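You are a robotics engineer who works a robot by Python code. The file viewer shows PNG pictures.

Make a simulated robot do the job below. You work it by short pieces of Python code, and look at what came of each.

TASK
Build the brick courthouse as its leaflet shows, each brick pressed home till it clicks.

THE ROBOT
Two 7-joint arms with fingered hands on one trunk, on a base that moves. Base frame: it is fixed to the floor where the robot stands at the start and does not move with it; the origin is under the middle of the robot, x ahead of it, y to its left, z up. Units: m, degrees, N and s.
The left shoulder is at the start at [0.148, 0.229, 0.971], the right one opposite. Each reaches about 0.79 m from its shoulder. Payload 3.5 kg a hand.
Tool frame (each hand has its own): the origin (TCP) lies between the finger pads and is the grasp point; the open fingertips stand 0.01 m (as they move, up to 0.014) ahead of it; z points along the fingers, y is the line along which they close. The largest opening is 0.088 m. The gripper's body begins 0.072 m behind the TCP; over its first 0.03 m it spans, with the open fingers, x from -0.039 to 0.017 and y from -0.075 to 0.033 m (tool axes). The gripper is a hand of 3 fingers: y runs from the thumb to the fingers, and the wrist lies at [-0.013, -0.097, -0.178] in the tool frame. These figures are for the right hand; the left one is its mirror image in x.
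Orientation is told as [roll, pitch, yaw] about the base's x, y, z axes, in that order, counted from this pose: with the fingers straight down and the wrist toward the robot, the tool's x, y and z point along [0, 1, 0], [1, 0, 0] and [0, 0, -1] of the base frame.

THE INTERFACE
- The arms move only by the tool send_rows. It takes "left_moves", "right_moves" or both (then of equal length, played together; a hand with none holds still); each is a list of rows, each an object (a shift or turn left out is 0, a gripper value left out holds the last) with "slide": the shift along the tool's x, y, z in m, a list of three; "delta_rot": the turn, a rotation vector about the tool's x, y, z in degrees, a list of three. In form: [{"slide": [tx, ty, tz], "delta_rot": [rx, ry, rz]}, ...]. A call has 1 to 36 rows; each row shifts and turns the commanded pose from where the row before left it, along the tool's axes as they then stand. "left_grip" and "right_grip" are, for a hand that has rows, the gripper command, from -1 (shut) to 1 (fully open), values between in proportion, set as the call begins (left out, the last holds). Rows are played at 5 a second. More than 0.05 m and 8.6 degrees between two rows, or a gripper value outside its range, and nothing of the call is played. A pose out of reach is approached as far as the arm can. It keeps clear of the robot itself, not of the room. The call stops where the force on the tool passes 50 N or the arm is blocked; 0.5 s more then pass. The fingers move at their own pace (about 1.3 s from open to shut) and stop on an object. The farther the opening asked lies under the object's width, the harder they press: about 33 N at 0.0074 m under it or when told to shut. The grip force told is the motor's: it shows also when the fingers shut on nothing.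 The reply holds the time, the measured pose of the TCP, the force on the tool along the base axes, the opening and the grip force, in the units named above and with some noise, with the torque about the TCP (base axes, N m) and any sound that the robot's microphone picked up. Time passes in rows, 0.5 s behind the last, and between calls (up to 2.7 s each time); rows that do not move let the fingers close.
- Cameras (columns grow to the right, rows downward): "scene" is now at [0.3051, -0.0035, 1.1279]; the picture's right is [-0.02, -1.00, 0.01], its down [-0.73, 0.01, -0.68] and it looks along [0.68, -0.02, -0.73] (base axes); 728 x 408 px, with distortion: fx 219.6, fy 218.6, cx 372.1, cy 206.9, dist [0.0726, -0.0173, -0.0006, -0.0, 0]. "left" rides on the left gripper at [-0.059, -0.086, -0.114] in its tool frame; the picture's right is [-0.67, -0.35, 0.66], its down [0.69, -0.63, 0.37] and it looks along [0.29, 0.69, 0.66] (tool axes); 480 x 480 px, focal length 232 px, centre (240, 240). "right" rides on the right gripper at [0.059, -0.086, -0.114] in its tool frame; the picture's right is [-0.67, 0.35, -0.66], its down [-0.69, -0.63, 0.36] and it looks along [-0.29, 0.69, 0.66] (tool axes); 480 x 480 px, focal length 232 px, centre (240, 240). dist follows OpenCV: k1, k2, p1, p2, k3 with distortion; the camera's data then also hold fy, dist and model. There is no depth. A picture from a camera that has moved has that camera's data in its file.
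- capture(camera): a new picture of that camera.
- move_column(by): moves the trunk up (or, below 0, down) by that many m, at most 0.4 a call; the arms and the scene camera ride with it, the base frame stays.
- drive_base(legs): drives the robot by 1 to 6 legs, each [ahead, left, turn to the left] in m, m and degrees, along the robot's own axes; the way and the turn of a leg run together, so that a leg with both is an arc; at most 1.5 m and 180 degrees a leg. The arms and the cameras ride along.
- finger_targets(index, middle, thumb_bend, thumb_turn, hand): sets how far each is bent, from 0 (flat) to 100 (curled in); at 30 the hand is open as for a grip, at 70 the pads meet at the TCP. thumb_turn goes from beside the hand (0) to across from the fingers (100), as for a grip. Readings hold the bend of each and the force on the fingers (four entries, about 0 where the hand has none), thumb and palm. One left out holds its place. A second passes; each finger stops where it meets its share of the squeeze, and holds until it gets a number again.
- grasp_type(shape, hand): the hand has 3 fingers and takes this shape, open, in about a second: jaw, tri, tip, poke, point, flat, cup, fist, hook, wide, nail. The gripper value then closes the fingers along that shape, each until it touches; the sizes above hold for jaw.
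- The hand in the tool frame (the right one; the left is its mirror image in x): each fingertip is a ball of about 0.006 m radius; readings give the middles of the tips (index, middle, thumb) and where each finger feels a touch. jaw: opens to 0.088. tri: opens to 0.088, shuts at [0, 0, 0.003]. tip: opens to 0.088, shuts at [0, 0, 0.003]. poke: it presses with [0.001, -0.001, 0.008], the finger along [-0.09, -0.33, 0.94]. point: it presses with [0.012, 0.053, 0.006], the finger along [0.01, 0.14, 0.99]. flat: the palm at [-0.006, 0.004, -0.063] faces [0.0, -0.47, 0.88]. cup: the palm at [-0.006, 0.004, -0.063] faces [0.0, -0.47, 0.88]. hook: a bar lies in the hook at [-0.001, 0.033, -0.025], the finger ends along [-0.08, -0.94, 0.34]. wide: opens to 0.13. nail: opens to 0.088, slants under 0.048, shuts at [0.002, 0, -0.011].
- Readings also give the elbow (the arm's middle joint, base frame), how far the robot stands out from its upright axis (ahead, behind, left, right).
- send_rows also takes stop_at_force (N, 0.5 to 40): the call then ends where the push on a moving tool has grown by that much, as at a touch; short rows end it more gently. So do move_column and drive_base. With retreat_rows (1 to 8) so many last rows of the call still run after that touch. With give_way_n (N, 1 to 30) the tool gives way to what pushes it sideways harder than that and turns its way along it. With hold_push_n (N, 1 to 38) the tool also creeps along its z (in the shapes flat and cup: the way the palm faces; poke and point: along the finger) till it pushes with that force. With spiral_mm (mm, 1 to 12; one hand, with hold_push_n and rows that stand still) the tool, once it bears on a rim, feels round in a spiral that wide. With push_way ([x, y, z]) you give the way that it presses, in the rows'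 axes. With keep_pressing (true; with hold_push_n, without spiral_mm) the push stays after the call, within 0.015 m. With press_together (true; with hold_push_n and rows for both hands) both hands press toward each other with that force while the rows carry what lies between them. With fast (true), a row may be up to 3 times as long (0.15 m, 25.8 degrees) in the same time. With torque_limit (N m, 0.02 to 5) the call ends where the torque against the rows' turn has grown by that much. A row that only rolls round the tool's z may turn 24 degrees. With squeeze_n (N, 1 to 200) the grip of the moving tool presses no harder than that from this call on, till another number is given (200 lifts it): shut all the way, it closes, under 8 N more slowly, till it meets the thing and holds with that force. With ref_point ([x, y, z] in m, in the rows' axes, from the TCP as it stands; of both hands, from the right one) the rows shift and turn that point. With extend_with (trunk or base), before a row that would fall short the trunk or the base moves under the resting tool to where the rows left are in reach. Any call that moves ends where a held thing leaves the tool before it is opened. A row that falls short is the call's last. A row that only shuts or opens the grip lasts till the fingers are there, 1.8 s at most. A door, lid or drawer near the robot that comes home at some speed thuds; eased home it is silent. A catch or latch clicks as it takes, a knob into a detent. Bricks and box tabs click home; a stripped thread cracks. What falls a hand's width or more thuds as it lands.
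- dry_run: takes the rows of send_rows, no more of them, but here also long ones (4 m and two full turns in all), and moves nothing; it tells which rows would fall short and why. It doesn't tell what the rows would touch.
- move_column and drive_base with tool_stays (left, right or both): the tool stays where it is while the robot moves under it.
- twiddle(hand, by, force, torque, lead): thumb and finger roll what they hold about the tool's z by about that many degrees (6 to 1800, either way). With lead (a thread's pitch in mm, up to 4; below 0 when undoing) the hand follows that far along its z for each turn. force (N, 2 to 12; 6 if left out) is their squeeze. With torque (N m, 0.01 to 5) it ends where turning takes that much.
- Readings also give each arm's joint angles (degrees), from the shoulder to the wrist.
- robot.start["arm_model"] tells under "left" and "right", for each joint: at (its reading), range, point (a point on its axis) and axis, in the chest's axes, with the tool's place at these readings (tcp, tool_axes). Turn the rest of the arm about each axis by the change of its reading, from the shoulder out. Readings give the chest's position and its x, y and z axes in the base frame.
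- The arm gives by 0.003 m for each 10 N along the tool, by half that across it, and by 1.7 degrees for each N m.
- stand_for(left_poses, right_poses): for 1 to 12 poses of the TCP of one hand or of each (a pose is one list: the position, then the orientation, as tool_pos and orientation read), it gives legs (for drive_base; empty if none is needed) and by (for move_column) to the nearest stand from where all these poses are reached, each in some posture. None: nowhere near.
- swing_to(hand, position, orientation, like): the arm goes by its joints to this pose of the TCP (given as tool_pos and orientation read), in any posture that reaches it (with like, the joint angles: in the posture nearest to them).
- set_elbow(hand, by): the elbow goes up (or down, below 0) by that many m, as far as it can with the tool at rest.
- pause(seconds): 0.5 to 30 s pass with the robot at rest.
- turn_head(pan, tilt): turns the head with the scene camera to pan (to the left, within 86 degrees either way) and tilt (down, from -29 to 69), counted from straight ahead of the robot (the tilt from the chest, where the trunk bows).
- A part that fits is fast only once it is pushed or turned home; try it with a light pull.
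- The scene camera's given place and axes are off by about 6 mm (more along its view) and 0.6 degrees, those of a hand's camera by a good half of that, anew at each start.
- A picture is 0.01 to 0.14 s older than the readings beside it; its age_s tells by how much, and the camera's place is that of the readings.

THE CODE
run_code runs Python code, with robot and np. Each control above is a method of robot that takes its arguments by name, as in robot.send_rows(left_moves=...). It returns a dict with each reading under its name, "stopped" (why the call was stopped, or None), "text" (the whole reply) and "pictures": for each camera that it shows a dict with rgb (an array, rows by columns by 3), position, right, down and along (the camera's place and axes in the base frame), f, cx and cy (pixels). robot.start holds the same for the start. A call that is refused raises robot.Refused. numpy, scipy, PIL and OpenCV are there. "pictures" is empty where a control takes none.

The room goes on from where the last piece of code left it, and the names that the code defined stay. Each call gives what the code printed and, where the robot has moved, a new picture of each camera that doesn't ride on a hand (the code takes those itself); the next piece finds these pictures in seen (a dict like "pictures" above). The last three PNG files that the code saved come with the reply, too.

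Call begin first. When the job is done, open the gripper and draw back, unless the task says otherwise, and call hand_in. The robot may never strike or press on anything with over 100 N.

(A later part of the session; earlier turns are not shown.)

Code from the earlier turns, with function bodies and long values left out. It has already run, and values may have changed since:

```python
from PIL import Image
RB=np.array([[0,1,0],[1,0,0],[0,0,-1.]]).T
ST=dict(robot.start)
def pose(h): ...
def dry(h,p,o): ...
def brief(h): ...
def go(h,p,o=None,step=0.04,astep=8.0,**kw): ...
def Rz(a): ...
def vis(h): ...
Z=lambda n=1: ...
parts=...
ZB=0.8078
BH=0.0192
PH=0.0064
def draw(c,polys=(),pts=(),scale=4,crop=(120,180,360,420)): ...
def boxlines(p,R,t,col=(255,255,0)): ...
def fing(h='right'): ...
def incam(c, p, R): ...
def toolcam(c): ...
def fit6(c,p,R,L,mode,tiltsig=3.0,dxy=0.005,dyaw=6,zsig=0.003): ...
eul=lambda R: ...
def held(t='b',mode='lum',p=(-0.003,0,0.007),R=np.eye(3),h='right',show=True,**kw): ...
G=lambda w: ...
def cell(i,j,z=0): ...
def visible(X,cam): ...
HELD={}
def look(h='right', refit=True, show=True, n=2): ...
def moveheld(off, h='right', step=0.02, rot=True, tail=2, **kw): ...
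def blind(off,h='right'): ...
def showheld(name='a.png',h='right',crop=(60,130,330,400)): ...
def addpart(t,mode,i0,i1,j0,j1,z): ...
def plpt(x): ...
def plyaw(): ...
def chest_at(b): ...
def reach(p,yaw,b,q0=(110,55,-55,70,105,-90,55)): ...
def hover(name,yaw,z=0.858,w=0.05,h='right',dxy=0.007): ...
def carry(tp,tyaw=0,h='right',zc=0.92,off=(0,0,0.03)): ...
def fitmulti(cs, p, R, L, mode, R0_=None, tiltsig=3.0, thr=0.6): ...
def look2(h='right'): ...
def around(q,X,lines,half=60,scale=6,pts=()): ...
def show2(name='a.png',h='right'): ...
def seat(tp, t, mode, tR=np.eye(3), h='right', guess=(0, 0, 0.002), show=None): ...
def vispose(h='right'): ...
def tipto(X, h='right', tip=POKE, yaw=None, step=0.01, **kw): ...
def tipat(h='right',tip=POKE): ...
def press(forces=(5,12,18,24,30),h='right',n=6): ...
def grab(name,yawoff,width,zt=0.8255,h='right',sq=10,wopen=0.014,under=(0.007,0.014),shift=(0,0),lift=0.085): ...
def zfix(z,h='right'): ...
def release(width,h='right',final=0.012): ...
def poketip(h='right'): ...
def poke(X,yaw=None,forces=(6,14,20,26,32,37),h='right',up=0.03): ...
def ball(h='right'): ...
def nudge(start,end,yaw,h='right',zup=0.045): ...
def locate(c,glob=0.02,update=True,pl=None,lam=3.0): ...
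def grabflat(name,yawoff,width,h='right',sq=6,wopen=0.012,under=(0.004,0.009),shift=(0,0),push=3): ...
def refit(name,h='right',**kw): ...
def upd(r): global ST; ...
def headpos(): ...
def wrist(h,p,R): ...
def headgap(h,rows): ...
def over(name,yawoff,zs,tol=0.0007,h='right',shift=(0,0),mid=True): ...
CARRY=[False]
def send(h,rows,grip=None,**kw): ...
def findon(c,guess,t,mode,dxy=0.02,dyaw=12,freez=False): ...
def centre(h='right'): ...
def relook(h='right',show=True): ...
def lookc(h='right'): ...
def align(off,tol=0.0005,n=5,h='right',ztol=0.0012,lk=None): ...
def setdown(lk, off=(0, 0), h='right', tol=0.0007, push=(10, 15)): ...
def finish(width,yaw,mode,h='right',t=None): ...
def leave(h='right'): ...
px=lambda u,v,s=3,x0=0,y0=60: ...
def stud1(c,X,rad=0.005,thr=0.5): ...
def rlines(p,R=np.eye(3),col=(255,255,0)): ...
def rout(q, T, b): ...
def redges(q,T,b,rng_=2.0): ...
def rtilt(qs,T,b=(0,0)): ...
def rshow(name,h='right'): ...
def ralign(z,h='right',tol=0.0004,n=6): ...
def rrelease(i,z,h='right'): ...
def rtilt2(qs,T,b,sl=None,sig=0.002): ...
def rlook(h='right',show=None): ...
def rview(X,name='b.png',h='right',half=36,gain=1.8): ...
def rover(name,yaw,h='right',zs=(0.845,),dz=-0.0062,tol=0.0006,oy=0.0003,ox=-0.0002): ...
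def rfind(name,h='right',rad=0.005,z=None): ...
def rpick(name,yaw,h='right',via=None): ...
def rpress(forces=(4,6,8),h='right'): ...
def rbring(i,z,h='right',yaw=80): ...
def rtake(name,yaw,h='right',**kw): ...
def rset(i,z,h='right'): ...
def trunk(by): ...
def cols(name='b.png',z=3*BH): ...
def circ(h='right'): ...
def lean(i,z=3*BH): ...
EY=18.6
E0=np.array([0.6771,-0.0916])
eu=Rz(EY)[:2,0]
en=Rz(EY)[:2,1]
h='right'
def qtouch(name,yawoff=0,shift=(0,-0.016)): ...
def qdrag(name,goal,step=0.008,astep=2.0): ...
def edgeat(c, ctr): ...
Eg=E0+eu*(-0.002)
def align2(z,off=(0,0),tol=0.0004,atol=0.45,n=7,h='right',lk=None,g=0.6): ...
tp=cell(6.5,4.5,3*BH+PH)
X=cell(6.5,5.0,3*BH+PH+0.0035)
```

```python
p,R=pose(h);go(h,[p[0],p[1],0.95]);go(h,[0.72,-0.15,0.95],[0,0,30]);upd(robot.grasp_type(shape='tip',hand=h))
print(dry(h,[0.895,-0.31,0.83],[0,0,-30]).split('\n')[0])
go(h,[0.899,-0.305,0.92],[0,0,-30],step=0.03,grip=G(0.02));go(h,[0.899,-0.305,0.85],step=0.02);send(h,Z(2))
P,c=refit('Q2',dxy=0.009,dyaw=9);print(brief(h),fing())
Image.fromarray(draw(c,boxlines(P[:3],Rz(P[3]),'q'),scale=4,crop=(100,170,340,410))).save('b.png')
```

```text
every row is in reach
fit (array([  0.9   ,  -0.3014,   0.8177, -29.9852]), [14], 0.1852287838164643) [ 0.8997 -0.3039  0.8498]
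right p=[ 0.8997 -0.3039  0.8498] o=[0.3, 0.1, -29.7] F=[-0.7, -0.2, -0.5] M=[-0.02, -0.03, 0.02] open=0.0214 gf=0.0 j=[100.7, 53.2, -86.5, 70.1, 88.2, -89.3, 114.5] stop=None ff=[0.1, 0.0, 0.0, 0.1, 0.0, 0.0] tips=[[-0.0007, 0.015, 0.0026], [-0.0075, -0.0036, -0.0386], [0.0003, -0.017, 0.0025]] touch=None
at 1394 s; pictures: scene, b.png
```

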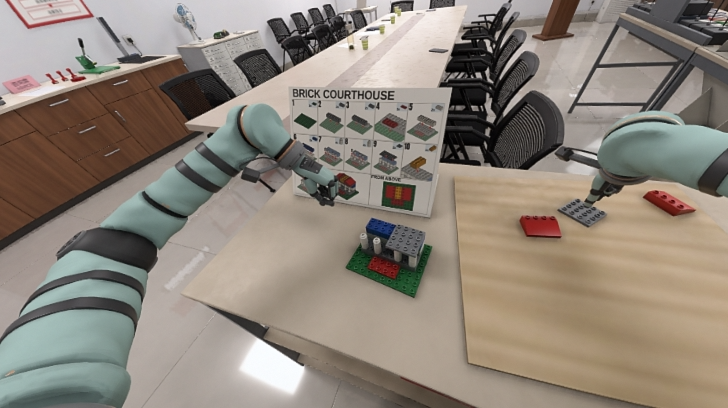

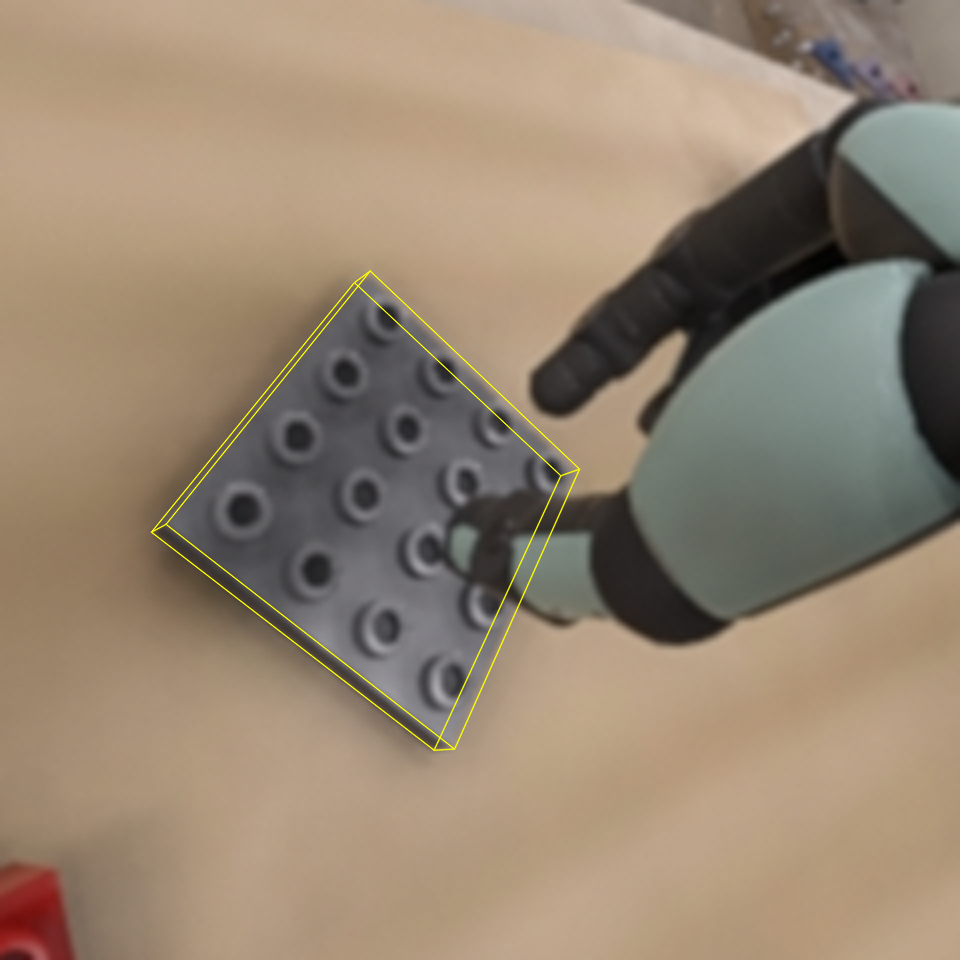

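```python
P,c=qtouch('Q2')
for g in((0.85,-0.345,-25),(0.72,-0.32,-10),(0.685,-0.20,10)):
    P,c=qdrag('Q2',np.array(g))
    if np.linalg.norm(P[:2]-g[:2])>0.012:break
else:
    P,c=qdrag('Q2',np.r_[Eg-en*0.02,25]);o=edgeat(c,Eg);print('centre inside by',o-(P[:2]-E0)@en)
Image.fromarray(draw(c,boxlines(P[:3],Rz(P[3]),'q')+[([np.r_[E0+en*o+eu*t,ZB] for t in(-0.08,0.08)],(0,255,255))],scale=3,crop=(40,100,360,420))).save('b.png')
```

```text
fit (array([  0.8996,  -0.302 ,   0.8177, -30.093 ]), [13], 0.14125755038299911) [ 0.8908 -0.3149  0.8316]
fit (array([  0.9001,  -0.3007,   0.8177, -30.2883]), [12], 0.1028021267601924) [ 0.8932 -0.3151  0.8306]
part in hand frame [ -1.2  15.9 -13. ] [-0.2  -0.1  -0.19]
right p=[ 0.8928 -0.3148  0.8251] o=[0.0, 0.0, -30.3] F=[0.2, -0.5, 5.2] M=[-0.05, -0.03, -0.04] open=0.0188 gf=0.1 j=[98.0, 54.2, -87.1, 72.2, 85.6, -87.5, 116.3] stop=None ff=[5.7, 0.0, 0.1, 0.0, 0.0, 0.0] tips=[[0.0006, 0.0151, 0.0034], [-0.0075, -0.0036, -0.0386], [0.0003, -0.017, 0.0025]] touch=[[0.0036, 0.0167, 0.0097], None, None]
fit (array([  0.9004,  -0.3012,   0.8177, -30.3419]), [12], 0.07879870080800458) [ 0.8928 -0.3148  0.8251]
right p=[ 0.8441 -0.3605  0.8243] o=[0.1, -0.2, -25.2] F=[-0.1, 0.2, 5.2] M=[0.06, 0.06, -0.03] open=0.0191 gf=0.1 j=[95.2, 68.6, -86.8, 92.6, 81.6, -85.6, 117.9] stop=None ff=[0.0, 0.1, 0.0, 0.0, 5.5, 0.0] tips=[[0.0001, 0.0162, 0.003], [-0.0075, -0.0036, -0.0386], [0.0004, -0.0159, 0.0027]] touch=[None, None, [0.0015, -0.0193, 0.0096]]
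fit (array([  0.8508,  -0.3452,   0.8177, -24.4198]), [14], 0.1765475654497614) [ 0.8441 -0.3605  0.8243]
right p=[ 0.7176 -0.3358  0.8245] o=[0.0, -0.2, -10.7] F=[2.2, 0.2, 3.3] M=[0.01, -0.02, -0.02] open=0.0214 gf=0.1 j=[93.0, 80.2, -86.5, 125.8, 75.9, -89.9, 127.1] stop=None ff=[2.1, 0.1, 0.0, 0.1, 2.6, 0.0] tips=[[0.0004, 0.0153, 0.003], [-0.0075, -0.0036, -0.0386], [-0.0001, -0.017, 0.0015]] touch=[[0.0024, 0.0207, 0.0074], None, [-0.0022, -0.0202, 0.0082]]
fit (array([  0.7222,  -0.3216,   0.8177, -16.5999]), [15], 0.15532800944434935) [ 0.7176 -0.3358  0.8245]
right p=[ 0.6861 -0.2156  0.8244] o=[-0.1, -0.3, 15.8] F=[0.3, -1.4, 4.0] M=[0.01, -0.04, -0.02] open=0.0195 gf=0.0 j=[94.1, 66.0, -83.2, 125.2, 72.2, -84.7, 112.2] stop=None ff=[2.9, 0.0, 0.0, 0.0, 1.3, 0.0] tips=[[-0.0006, 0.0164, 0.0046], [-0.0075, -0.0036, -0.0386], [0.0001, -0.0175, 0.0035]] touch=[[0.0023, 0.019, 0.0089], None, [0.0016, -0.0201, 0.0071]]
fit (array([ 0.6838, -0.2017,  0.8177, 11.6798]), [14], 0.18666700665958424) [ 0.6861 -0.2156  0.8244]
right p=[ 0.6864 -0.1248  0.8241] o=[0.2, 0.1, 29.2] F=[-0.7, -0.6, 3.8] M=[-0.01, 0.04, -0.06] open=0.0176 gf=0.7 j=[96.0, 52.0, -81.3, 113.9, 73.1, -79.6, 99.3] stop=None ff=[1.8, 0.0, 0.1, 0.0, 2.7, 0.0] tips=[[0.0016, 0.0122, 0.0029], [-0.007, -0.0032, -0.0421], [0.0, -0.015, 0.0019]] touch=[[0.0026, 0.0156, 0.0081], None, [0.0005, -0.0131, 0.0071]]
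fit (array([ 0.6774, -0.1133,  0.8177, 27.2977]), [14], 0.12112892084984082) [ 0.6864 -0.1248  0.8241]
edge offset mm [-0.5 -0.5 -0.5 -0.5 -0.5 -0.5 -0.5 -0.5 -0.5]
centre inside by 0.020217110231127055
at 1413 s; pictures: scene, b.png
```

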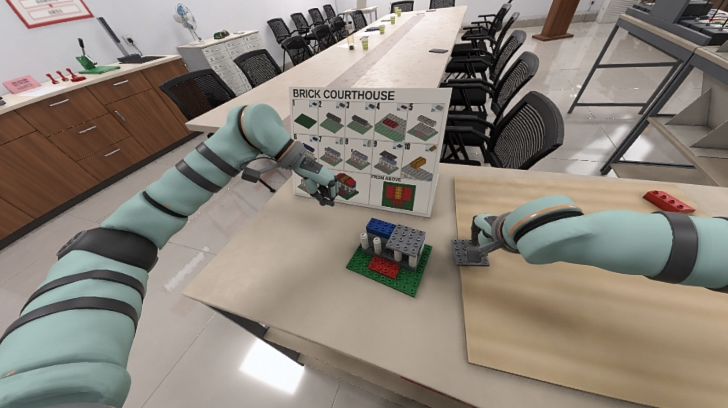

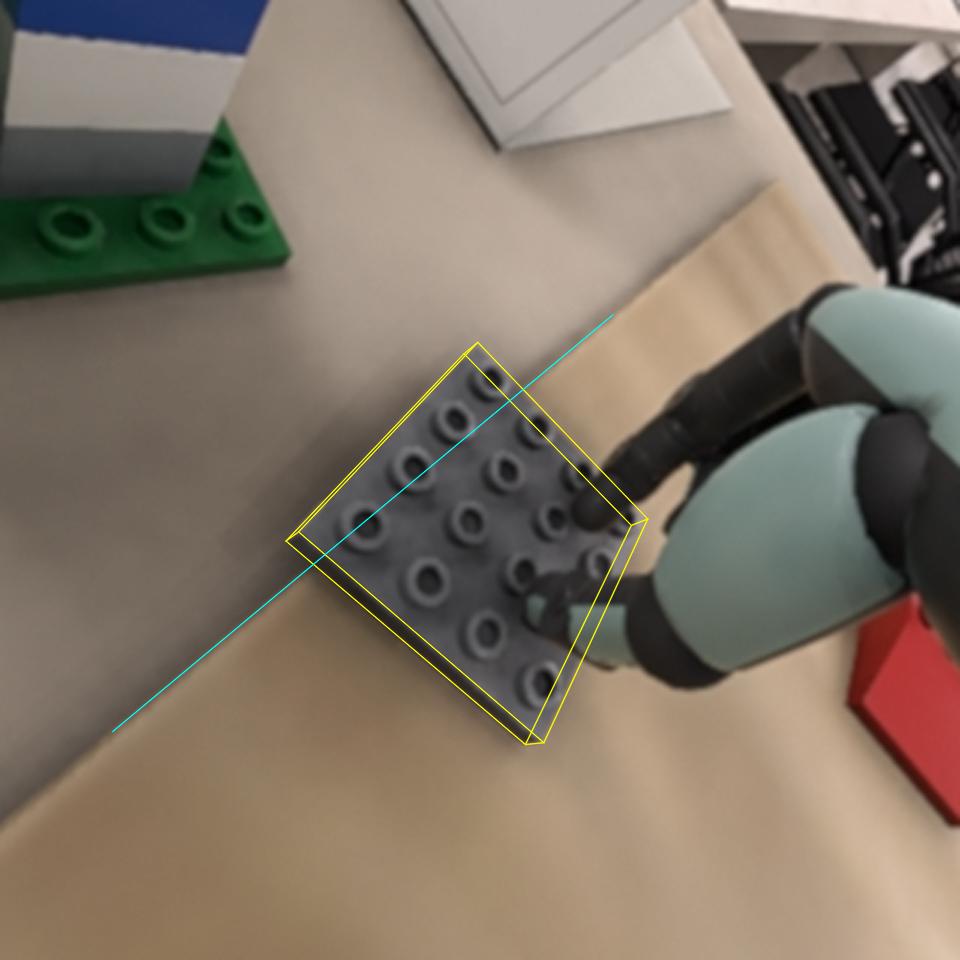

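```python
P,c=qdrag('Q2',np.r_[Eg+en*(o-0.006),26],step=0.003);o=edgeat(c,Eg);print('centre inside by',o-(P[:2]-E0)@en)
send(h,Z(3),grip=G(0.0215));print(fing())
send(h,[{'slide':[0,0,-0.0015]}]*4+[{'slide':[0,0,-0.008]}]*3+Z(1))
P,c=refit('Q2',dxy=0.004,dyaw=7);o=edgeat(c,Eg);ins=o-(P[:2]-E0)@en;print('centre inside by',ins)
t=np.tan(np.radians(P[3]-EY));need=max(ins-0.046*t*(1 if t<0 else 0.8)+0.0075+0.009,ins+0.046*t*(1 if t>0 else 0.8)+0.0075);print('offset needed',need)
Image.fromarray(draw(c,boxlines(P[:3],Rz(P[3]),'q')+[([np.r_[E0+en*o+eu*t,ZB] for t in(-0.08,0.08)],(0,255,255))],scale=3,crop=(40,100,360,420))).save('b.png')
```

```text
right p=[ 0.6864 -0.109   0.8245] o=[0.2, 0.0, 28.0] F=[-0.4, -1.4, 3.4] M=[-0.03, -0.05, -0.01] open=0.0176 gf=0.7 j=[96.9, 49.0, -81.4, 111.9, 73.4, -81.5, 101.9] stop=None ff=[1.6, 0.1, 0.0, 0.0, 2.6, 0.1] tips=[[0.0007, 0.0125, 0.0027], [-0.0072, -0.003, -0.0413], [-0.0014, -0.0141, 0.0017]] touch=[[0.0034, 0.0165, 0.0069], None, [0.0014, -0.0133, 0.0068]]
fit (array([ 0.6779, -0.0979,  0.8177, 28.4798]), [13], 0.15438930280709304) [ 0.6864 -0.109   0.8245]
edge offset mm [1.5 1.3 1.  1.3 1.3 1.3 1.3]
centre inside by 0.007476078974216953
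ff=[2.2, 0.0, 0.0, 0.0, 2.1, 0.0] tips=[[-0.0005, 0.0154, 0.0028], [-0.0068, -0.0029, -0.0387], [-0.0002, -0.018, 0.0022]] touch=[[0.0041, 0.0177, 0.0069], None, [0.0043, -0.02, 0.0089]]
fit (array([ 0.6784, -0.0943,  0.8177, 28.4683]), [15], 0.12982188369117276) [ 0.6861 -0.1085  0.851 ]
edge offset mm [0.8 1.  1.  1.3 1.  1.3 1.3 1.3]
centre inside by 0.004082738565121927
offset needed 0.01958479314840399
at 1417 s; pictures: scene, b.png
```

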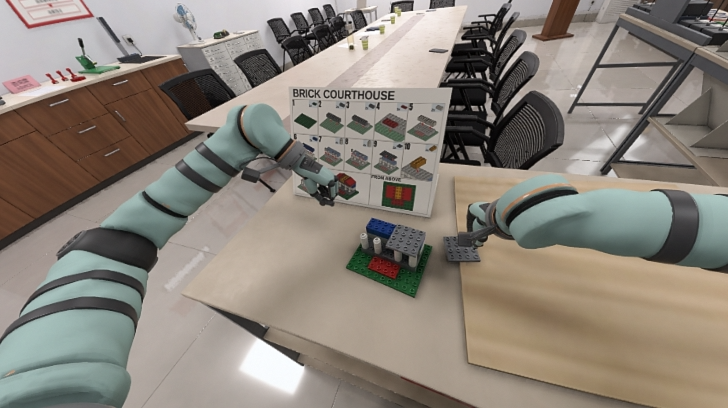

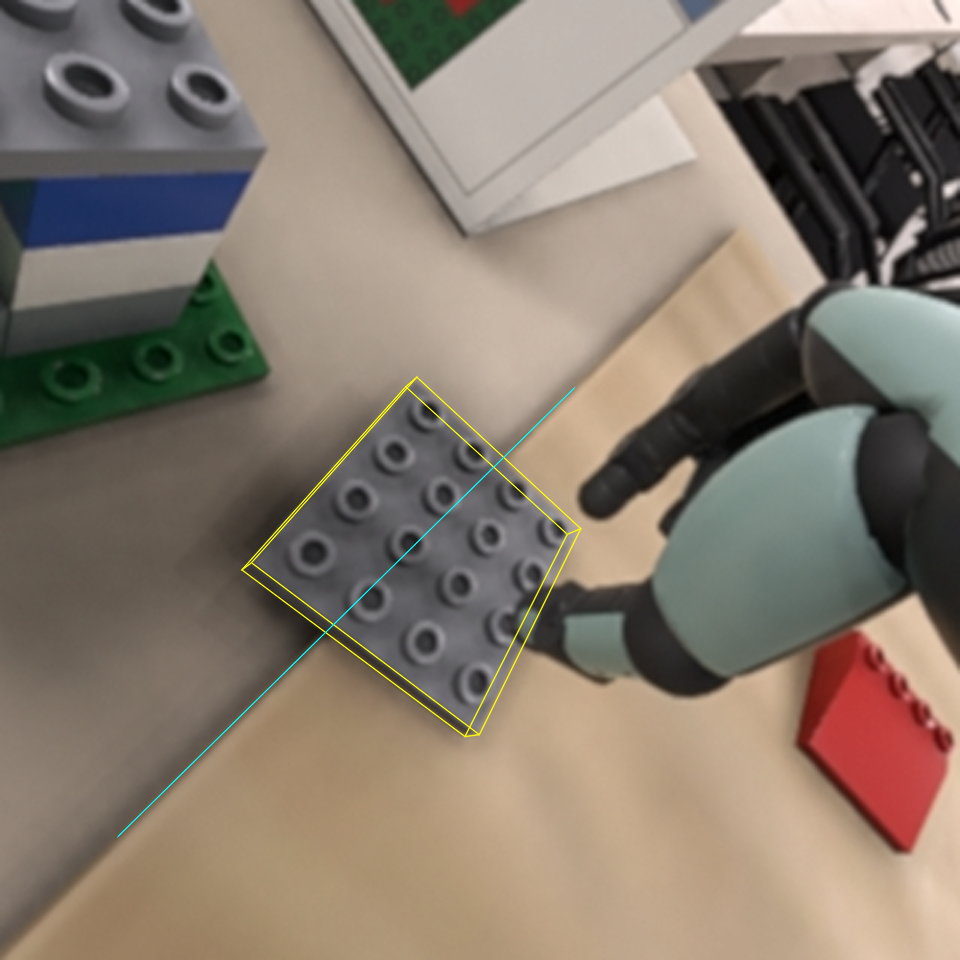

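```python
upd(robot.grasp_type(shape='jaw',hand=h));send(h,Z(3),grip=G(0.076))
p0,R0_=over('Q2',0,[0.845,0.828],shift=(0,0.0232))
p,R=pose(h)
r=go(h,[p[0],p[1],0.8142],step=0.003,stop_at_force=3.5);st=r['stopped'];send(h,Z(2));print(brief(h),fing())
P,c=refit('Q2',dxy=0.004,dyaw=4)
U=c['R']@RB.T;p0=U.T@(P[:3]-c['tp']);R0_=U.T@Rz(P[3]);print(p0*1000,eul(R0_))
if not st and max(ST[h+'_finger forces'])<0.4 and 0.0025<p0[2]<0.0047:
    for w in(0.070,0.066,0.062,0.058,0.054): send(h,Z(2),grip=G(w),squeeze_n=7)
    r,c=held('q','lum',p0,R0_)
    send(h,[{'slide':[0,0,-0.002]}]*3+Z(4));r,c=held('q','lum',p0,R0_)
    Image.fromarray(draw(c,boxlines(r[0],r[1],'q'),scale=4,crop=(120,160,360,400))).save('b.png')
```

```text
fit (array([ 0.6797, -0.0945,  0.8177, 28.4665]), [8], 0.18380918827839218) [ 0.6688 -0.0763  0.847 ]
fit (array([ 0.6793, -0.0949,  0.8177, 28.6589]), [7], 0.15888264710331645) [ 0.6717 -0.0761  0.8276]
fit (array([ 0.6781, -0.0952,  0.8177, 28.7868]), [7], 0.1372959399878893) [ 0.6689 -0.0764  0.8286]
part in hand frame [ -0.8 -21.  -10.8] [-0.2  -0.1   0.39]
right p=[ 0.6683 -0.0758  0.8142] o=[0.2, 0.2, 28.4] F=[0.2, -0.2, -0.3] M=[0.0, -0.04, -0.02] open=0.0779 gf=0.0 j=[97.4, 42.3, -82.3, 109.3, 72.8, -84.2, 106.1] stop=None ff=[0.0, 0.0, 0.1, 0.1, 0.0, 0.0] tips=[[0.0046, 0.0435, 0.0036], [-0.0086, 0.0435, 0.0034], [-0.0001, -0.0454, 0.003]] touch=None
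fit (array([ 0.6788, -0.095 ,  0.8177, 28.7249]), [7], 0.21332603731574484) [ 0.6683 -0.0758  0.8142]
[  0.1067 -21.8274   3.5766] [-0.2  -0.2   0.33]
held (array([-0.0006, -0.0212,  0.0057]), array([ 0.37,  0.38, -0.35]), 7, 0.09) open 0.0591 gf 7.2 ff=[4.2, 2.6, 0.0, 0.1, 6.7, 0.0] tips=[[0.0051, 0.0362, 0.0027], [-0.0086, 0.036, 0.0023], [-0.0007, -0.0361, 0.0028]] touch=[[0.0048, 0.0323, 0.0031], [-0.0092, 0.0317, 0.0025], [0.0004, -0.0318, 0.002]]
held (array([-0.0005, -0.0217,  0.0048]), array([ 2.08,  0.27, -0.51]), 7, 0.18) open 0.0591 gf 6.8 ff=[4.1, 2.5, 0.0, 0.0, 6.8, 0.0] tips=[[0.0051, 0.0362, 0.0027], [-0.0086, 0.036, 0.0023], [-0.0007, -0.0361, 0.0028]] touch=[[0.0054, 0.0322, 0.0037], [-0.0096, 0.0326, 0.0028], [-0.0005, -0.0314, 0.0016]]
at 1433 s; pictures: scene, b.png
```

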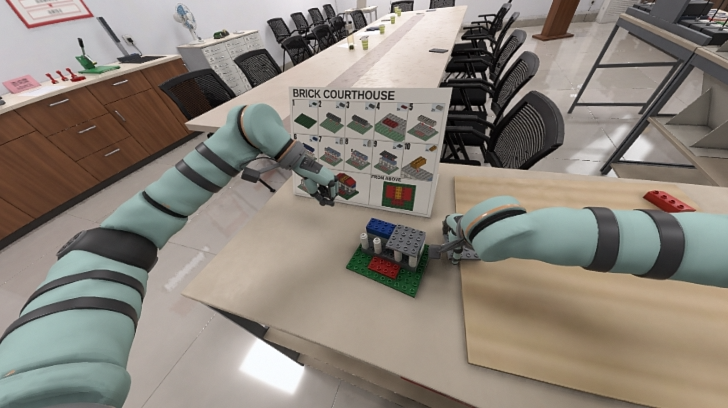

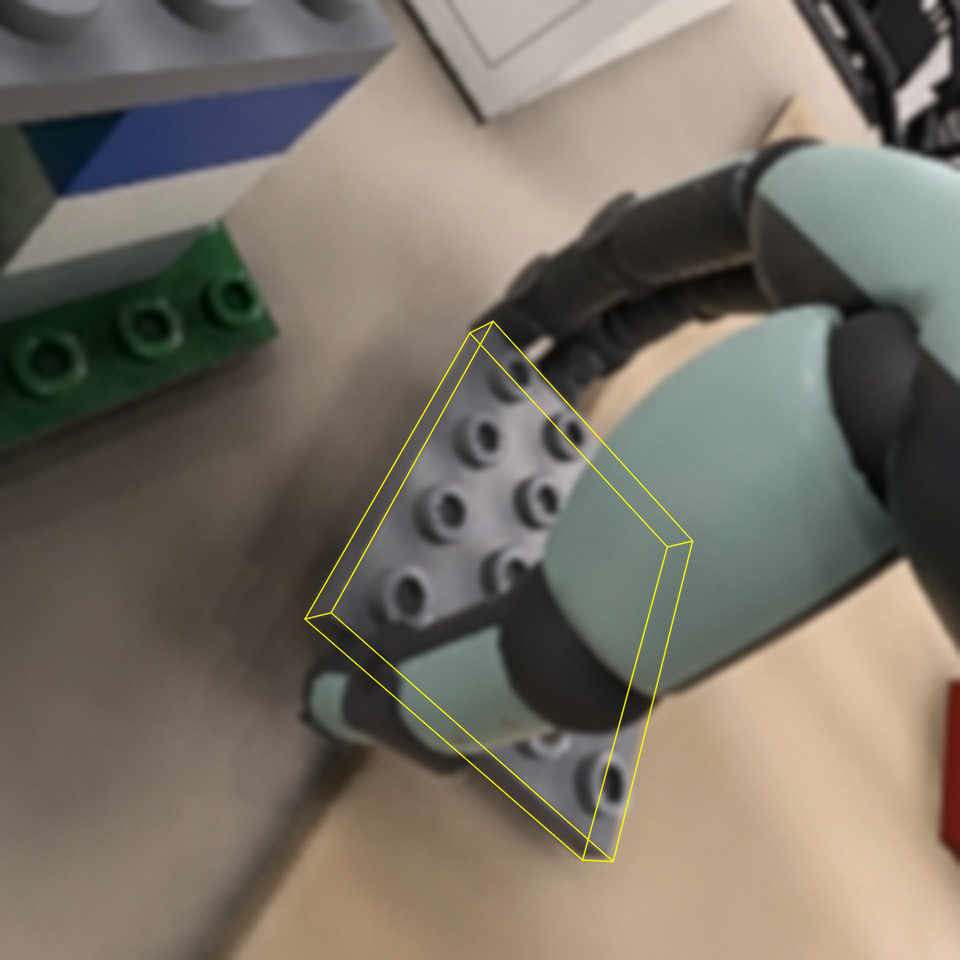

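```python
HELD[h]=dict(t='q',mode='lum',p=r[0],R=r[1],name='Q2');CARRY[0]=True
go('left',[0.61,0.228,0.895],[0,0,-70],step=0.03,astep=8)
send(h,[{'slide':[0,0,-0.008]}]*3+[{'slide':[0,0,-0.016]}]*5);rr,c=held('q','lum',r[0],r[1])
if carry(cell(2.5,4.5,3*BH+PH),0,zc=0.92,off=(0,0.003,0.025)):
    look2();r=moveheld([0,0.0015,0.013],step=0.004,stop_at_force=5);print(r['stopped'],fing());look2();show2('b.png')
```

```text
held (array([-0.0001, -0.0223,  0.0042]), array([ 2.69,  0.11, -0.07]), 6, 0.12) open 0.0591 gf 7.0 ff=[4.1, 2.7, 0.0, 0.0, 6.7, 0.1] tips=[[0.0049, 0.0344, 0.0031], [-0.0086, 0.036, 0.0023], [-0.0007, -0.0361, 0.0028]] touch=[[0.0056, 0.0322, 0.0039], [-0.0088, 0.0316, 0.0034], [-0.0003, -0.0321, 0.0021]]
right p=[0.602  0.0947 0.8965] o=[-1.7, -0.4, 4.9] F=[0.5, -0.8, -0.5] M=[0.02, 0.03, -0.01] open=0.0587 gf=7.2 j=[122.4, 5.1, -85.3, 72.0, 103.0, -106.0, 135.2] stop=None
err mm [-0.4  3.7 27.9] deg [ 2.27  0.05 -0.21] | hand [ -0.7 -21.9   4.4] [ 3.92  0.68 -1.09] n=7 e=0.11 | plate [0.5897 0.0362 0.8098] [-0.04  0.19  4.01] n=40 e=0.22
  two views: err mm [-0.1  3.5 27.7] deg [ 1.96 -0.16 -0.28] n=[7, 15] e=0.20 (left plate n=29 e=0.25)
None ff=[4.0, 2.9, 0.0, 0.1, 7.0, 0.1] tips=[[0.0044, 0.0346, 0.0031], [-0.0086, 0.036, 0.0023], [-0.0021, -0.0362, 0.0034]] touch=[[0.0048, 0.0312, 0.0028], [-0.0089, 0.0318, 0.0032], [-0.0004, -0.0318, 0.0027]]
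err mm [ 0.4  0.5 14.6] deg [-1.67  0.11  1.09] | hand [  0.  -22.2   4.9] [2.04 0.25 0.13] n=7 e=0.15 | plate [0.5896 0.0352 0.8112] [-0.1   0.25  3.92] n=37 e=0.23
  two views: err mm [ 0.4  0.5 14.6] deg [-1.75  0.01  1.07] n=[7, 15] e=0.19 (left plate n=29 e=0.27)
at 1440 s; pictures: scene, b.png
```

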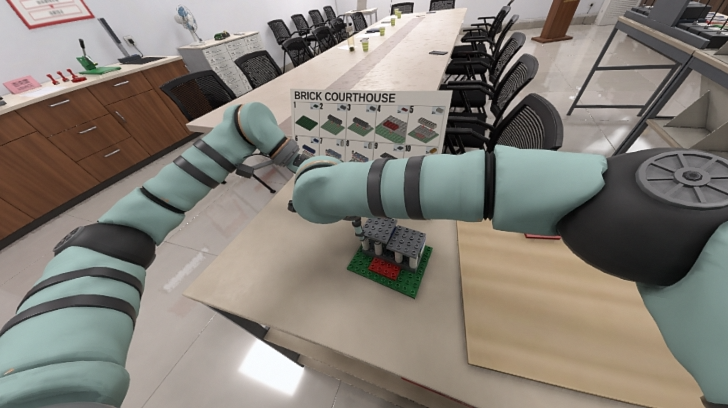

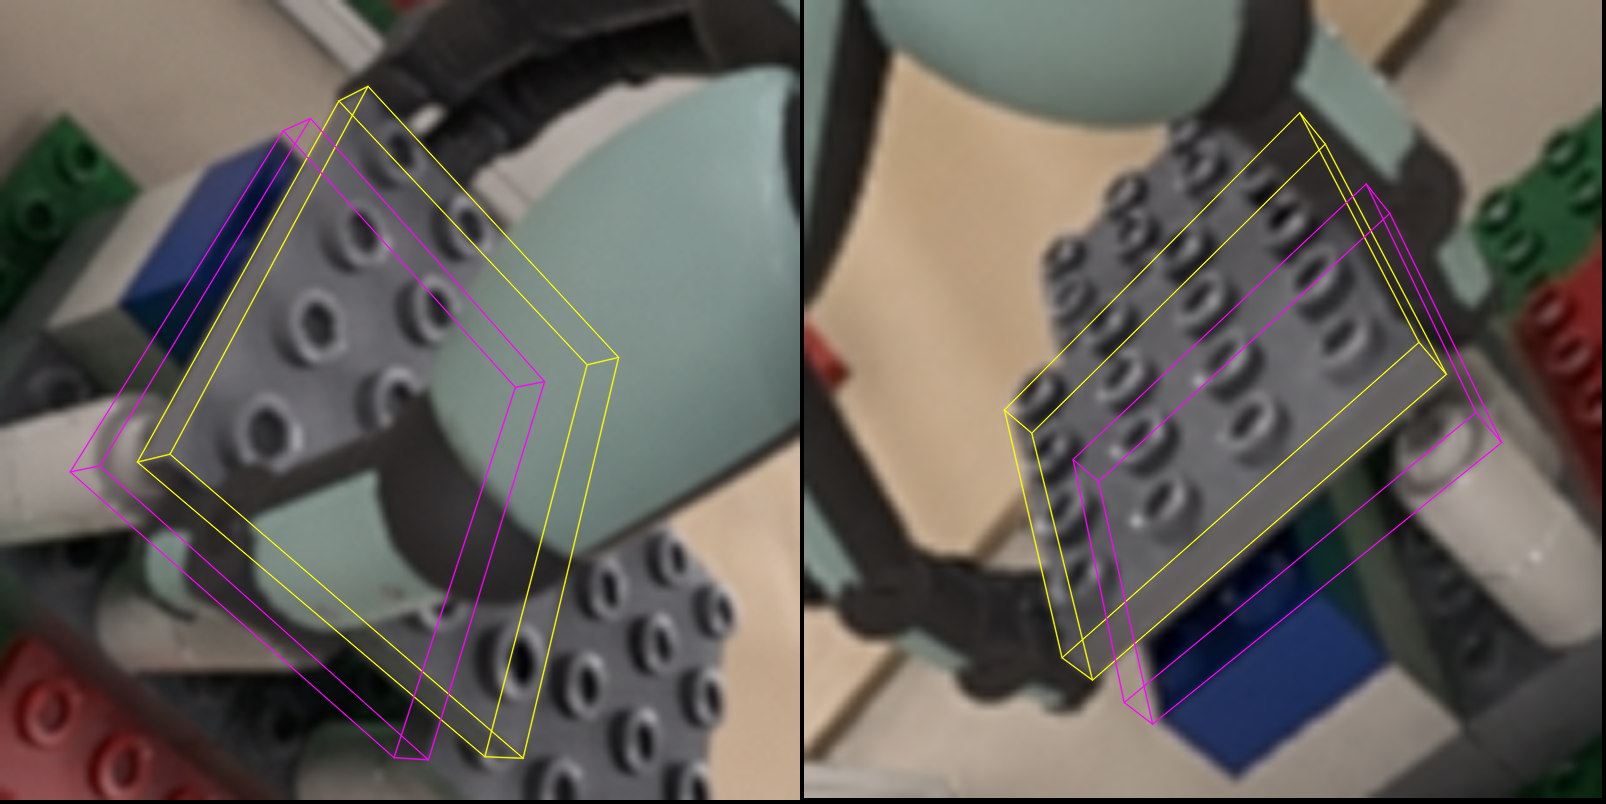

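```python
ok=align2(0.0085,off=(0,0.0003));print(ok)
if ok:
    send(h,Z(7),hold_push_n=2.5);look2();print(ST[h+'_ft_force'],fing())
show2('b.png')
```

```text
err mm [ 0.5  0.5 14.6] deg [-1.7   0.1   1.08] | hand [  0.1 -22.2   4.9] [2.02 0.23 0.12] n=7 e=0.15 | plate [0.5896 0.0352 0.8112] [-0.09  0.24  3.93] n=37 e=0.24
  two views: err mm [ 0.5  0.5 14.6] deg [-1.76  0.02  1.09] n=[7, 15] e=0.18 (left plate n=30 e=0.29)
err mm [0.5 0.7 8.1] deg [-1.98  0.35  0.26] | hand [  0.  -22.    5.3] [ 0.64  0.43 -0.2 ] n=7 e=0.15 | plate [0.5899 0.0366 0.8101] [-0.08  0.17  4.02] n=40 e=0.24
  two views: err mm [0.6 0.6 8.1] deg [-2.21  0.31  0.19] n=[7, 15] e=0.18 (left plate n=27 e=0.24)
err mm [0.2 0.7 8.9] deg [-1.08  0.32 -0.45] | hand [ -0.2 -21.7   5.7] [-0.35  0.67 -0.59] n=7 e=0.08 | plate [0.5898 0.0363 0.8111] [ 0.03 -0.06  3.95] n=36 e=0.20
  two views: err mm [0.3 0.7 8.9] deg [-1.3   0.11 -0.46] n=[7, 14] e=0.16 (left plate n=28 e=0.24)
err mm [ 0.4 -0.1  9.1] deg [0.05 0.09 0.06] | hand [ -0.3 -21.7   5.8] [-0.33  0.67 -0.6 ] n=7 e=0.08 | plate [0.5895 0.0365 0.8111] [-0.18  0.18  4.04] n=36 e=0.20
  two views: err mm [ 0.5 -0.1  9. ] deg [-0.04 -0.14  0.12] n=[7, 15] e=0.21 (left plate n=27 e=0.22)
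err mm [0.7 0.9 9.4] deg [-0.07 -0.03 -0.03] | hand [ -0.2 -21.7   5.8] [-0.37  0.63 -0.61] n=7 e=0.10 | plate [0.5886 0.0358 0.8109] [-0.1   0.25  4.02] n=38 e=0.20
  two views: err mm [0.8 0.9 9.3] deg [-0.19 -0.21  0.02] n=[7, 14] e=0.15 (left plate n=29 e=0.29)
err mm [0.2 0.4 9.7] deg [0.1  0.1  0.05] | hand [ -0.3 -21.7   5.8] [-0.31  0.65 -0.6 ] n=7 e=0.06 | plate [0.5887 0.0357 0.8109] [-0.2   0.15  3.96] n=39 e=0.22
  two views: err mm [0.4 0.3 9.5] deg [-0.12 -0.21  0.09] n=[7, 15] e=0.13 (left plate n=28 e=0.28)
True
err mm [-0.2  0.4  4.2] deg [-0.17  0.17 -0.1 ] | hand [ -0.2 -21.8   5.8] [-0.51  0.73 -0.63] n=7 e=0.13 | plate [0.5907 0.035  0.8102] [-0.14  0.16  4.08] n=37 e=0.22
  two views: err mm [0.1 0.3 4. ] deg [-0.35  0.03 -0.14] n=[7, 15] e=0.16 (left plate n=30 e=0.28)
[0.2, 0.1, 0.4] ff=[3.6, 2.5, 0.0, 0.0, 6.9, 0.1] tips=[[0.0049, 0.0355, 0.0038], [-0.0086, 0.036, 0.0023], [-0.0006, -0.0354, 0.0035]] touch=[[0.0051, 0.032, 0.0035], [-0.0096, 0.0313, 0.003], [0.0003, -0.0325, 0.002]]
at 1446 s; pictures: scene, b.png
```

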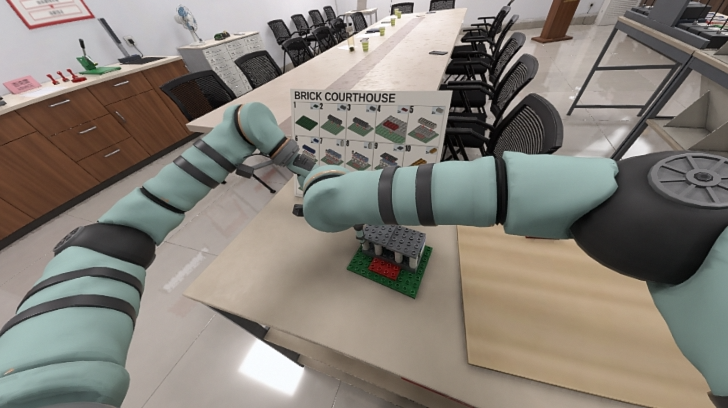

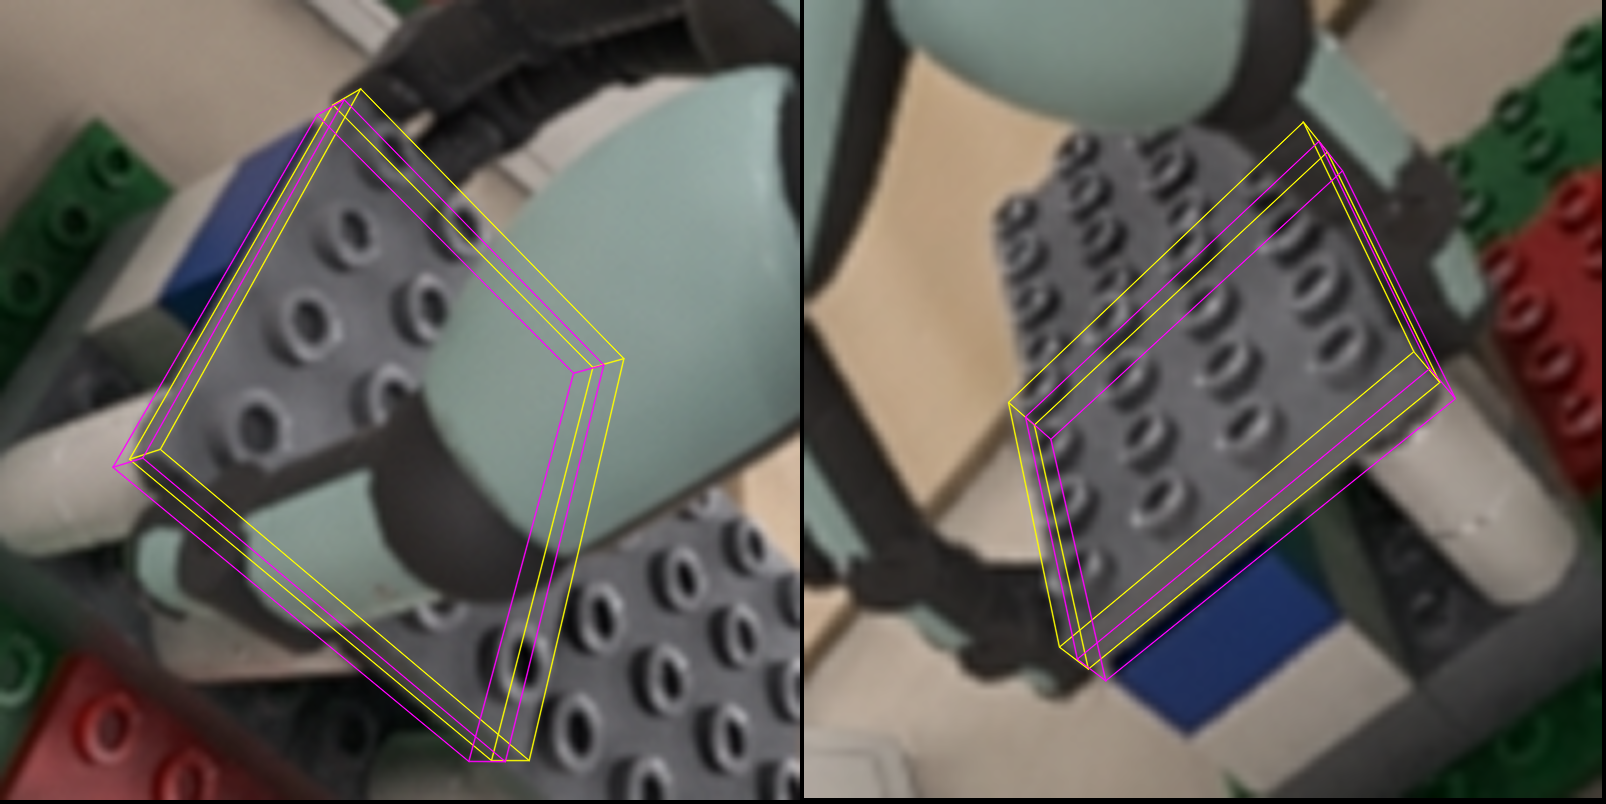

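```python
send(h,Z(5),hold_push_n=2.5);e,a=look2();print(ST[h+'_ft_force'])
if np.abs(e[:2]).max()<0.0007:
    CARRY[0]=False
    for w in(0.0585,0.062,0.0655,0.069,0.076): send(h,Z(1),grip=G(w))
    send(h,Z(1)+[{'slide':[0,0,-0.006]}]*2+[{'slide':[0,0,-0.01]}]*3+Z(1))
    tp=cell(2.5,4.5,3*BH+PH)
    e,a,qs=seat(tp,'q','lum',guess=(0,0,0.003),show='b.png')
```

```text
err mm [-0.1  0.4  3.8] deg [-0.74  0.15 -0.17] | hand [ -0.3 -21.4   6.4] [-1.02  0.73 -0.73] n=7 e=0.10 | plate [0.59   0.0353 0.8109] [-0.07  0.19  4.14] n=36 e=0.20
  two views: err mm [-0.2  0.5  4. ] deg [-0.81  0.07 -0.17] n=[7, 15] e=0.17 (left plate n=29 e=0.26)
[0.0, 0.3, 2.1]
  seat: err mm [-0.   0.2  3.6] deg [-0.79  0.05 -0.04] n=[9, 16] e=0.12 plate [0.5889 0.0334 0.8109] 3.97
at 1452 s; pictures: scene, b.png
```

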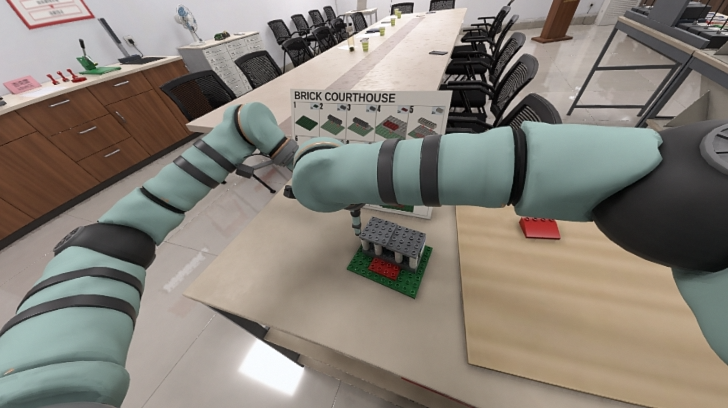

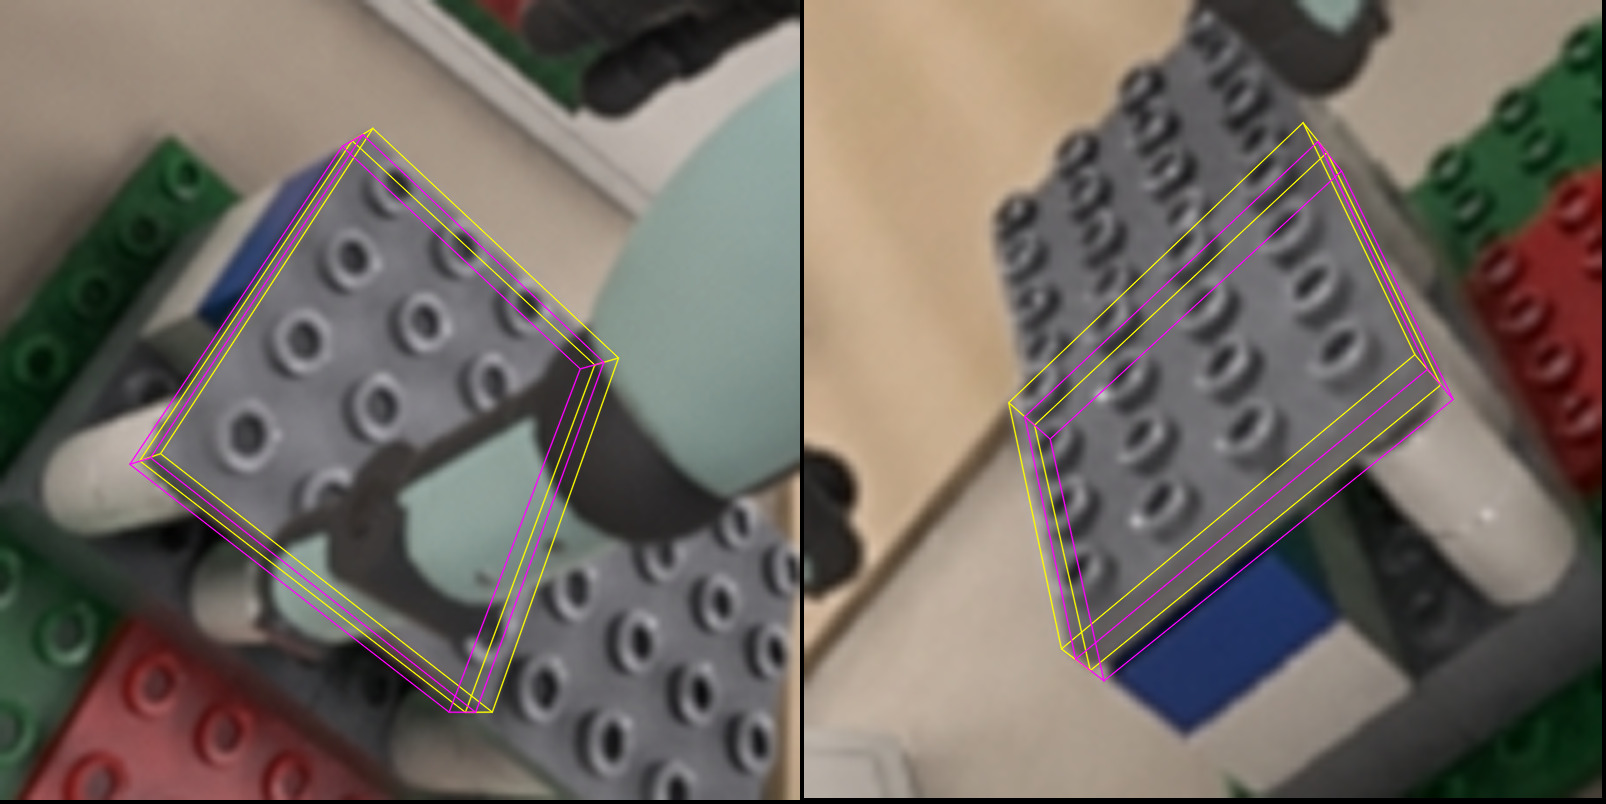

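```python
upd(robot.grasp_type(shape='poke',hand=h))
X=cell(2.5,5.0,3*BH+PH+0.0035)
tipto(X+[0,0,0.02],h,poketip(),yaw=70,step=0.02)
ok=poke(X,yaw=70,forces=(6,14,20,26,32,37))
e,a,qs=seat(tp,'q','lum',guess=(0,0,0.001),show='b.png')
```

```text
over [ 0.5 -0.5  3.5]
6 [0.6133, 0.0693, 0.884] [0.6, 1.3, 5.3] [7.0, 0.0, 0.0, 0.1, 0.1, 0.0] [[0.0028, -0.0014, 0.0052], None, None]
14 [0.6134, 0.0683, 0.881] [0.7, -1.2, 13.7] [19.7, 0.1, 0.0, 0.1, 0.0, 0.0] [[0.0038, -0.0006, 0.0039], None, None]
20 [0.613, 0.0678, 0.8808] [0.8, -3.2, 20.2] [26.5, 0.0, 0.0, 0.0, 0.0, 0.1] [[0.0032, -0.0001, 0.0041], None, None]
   >> heard: click
26 [0.6148, 0.0681, 0.8784] [-0.7, -3.6, 26.3] [34.0, 0.0, 0.1, 0.0, 0.0, 0.0] [[0.0031, 0.0004, 0.0048], None, None]
click [-1.7 -2.1 -7.4]
   !! plate found [ 3. 11.  0.] mm from where expected
  seat: err mm [-0.1 -0.  -0. ] deg [-0.14  0.21 -0.08] n=[13, 16] e=0.15 plate [0.5942 0.0459 0.8109] 2.4
at 1466 s; pictures: scene, b.png
```

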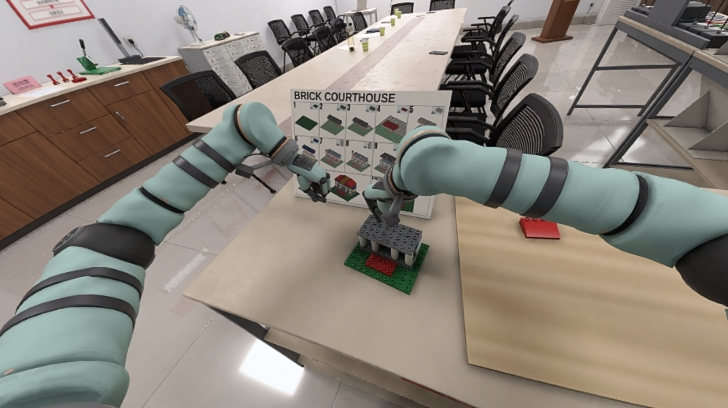

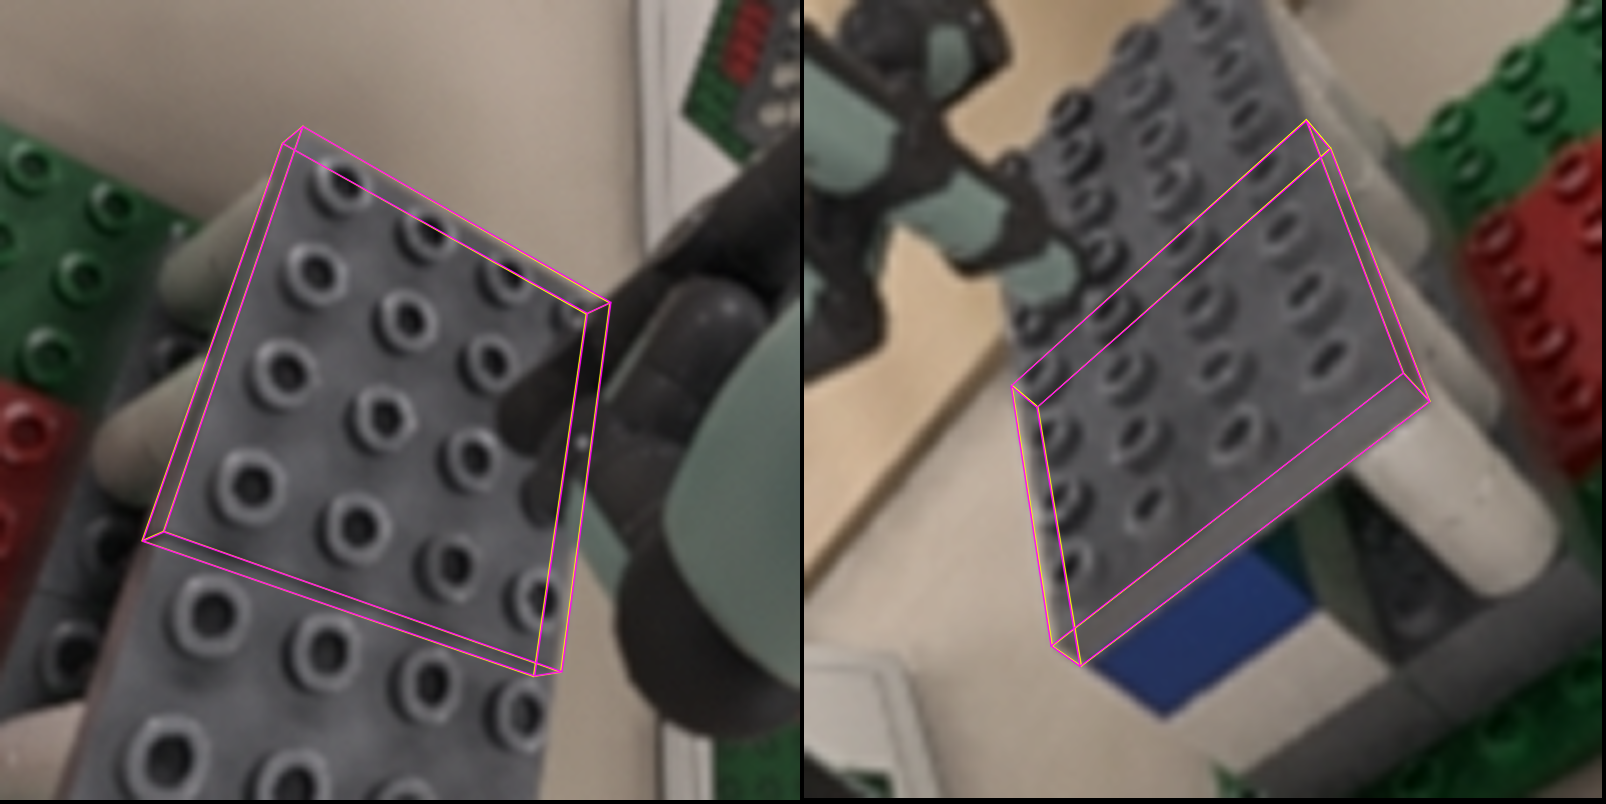

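```python
addpart('q','lum',1,4,3,6,3*BH+PH);leave()
p,R=pose(h);go(h,[p[0],p[1],0.96]);go(h,[0.72,-0.15,0.96],[0,0,45]);go(h,[0.76,-0.42,0.93],[0,0,30])
c=hover('Y',29.8,z=0.865,w=0.046,dxy=0.007)
P=parts['Y'][2]
Image.fromarray(draw(c,boxlines(np.array(P[:3]),Rz(P[3]),'b'),scale=4,crop=(100,170,340,410))).save('b.png')
```

```text
Y (array([ 0.7618, -0.5417,  0.8305, 29.7701]), [7], 0.08015720790275405) right p=[ 0.762  -0.542   0.8651] o=[0.0, -0.1, 29.7] F=[0.5, 0.4, 1.0] M=[0.0, 0.03, -0.02] open=0.0461 gf=0.1 j=[60.8, 107.2, -61.2, 98.2, 125.0, -41.4, -4.4] stop=None
at 1476 s; pictures: scene, b.png
```

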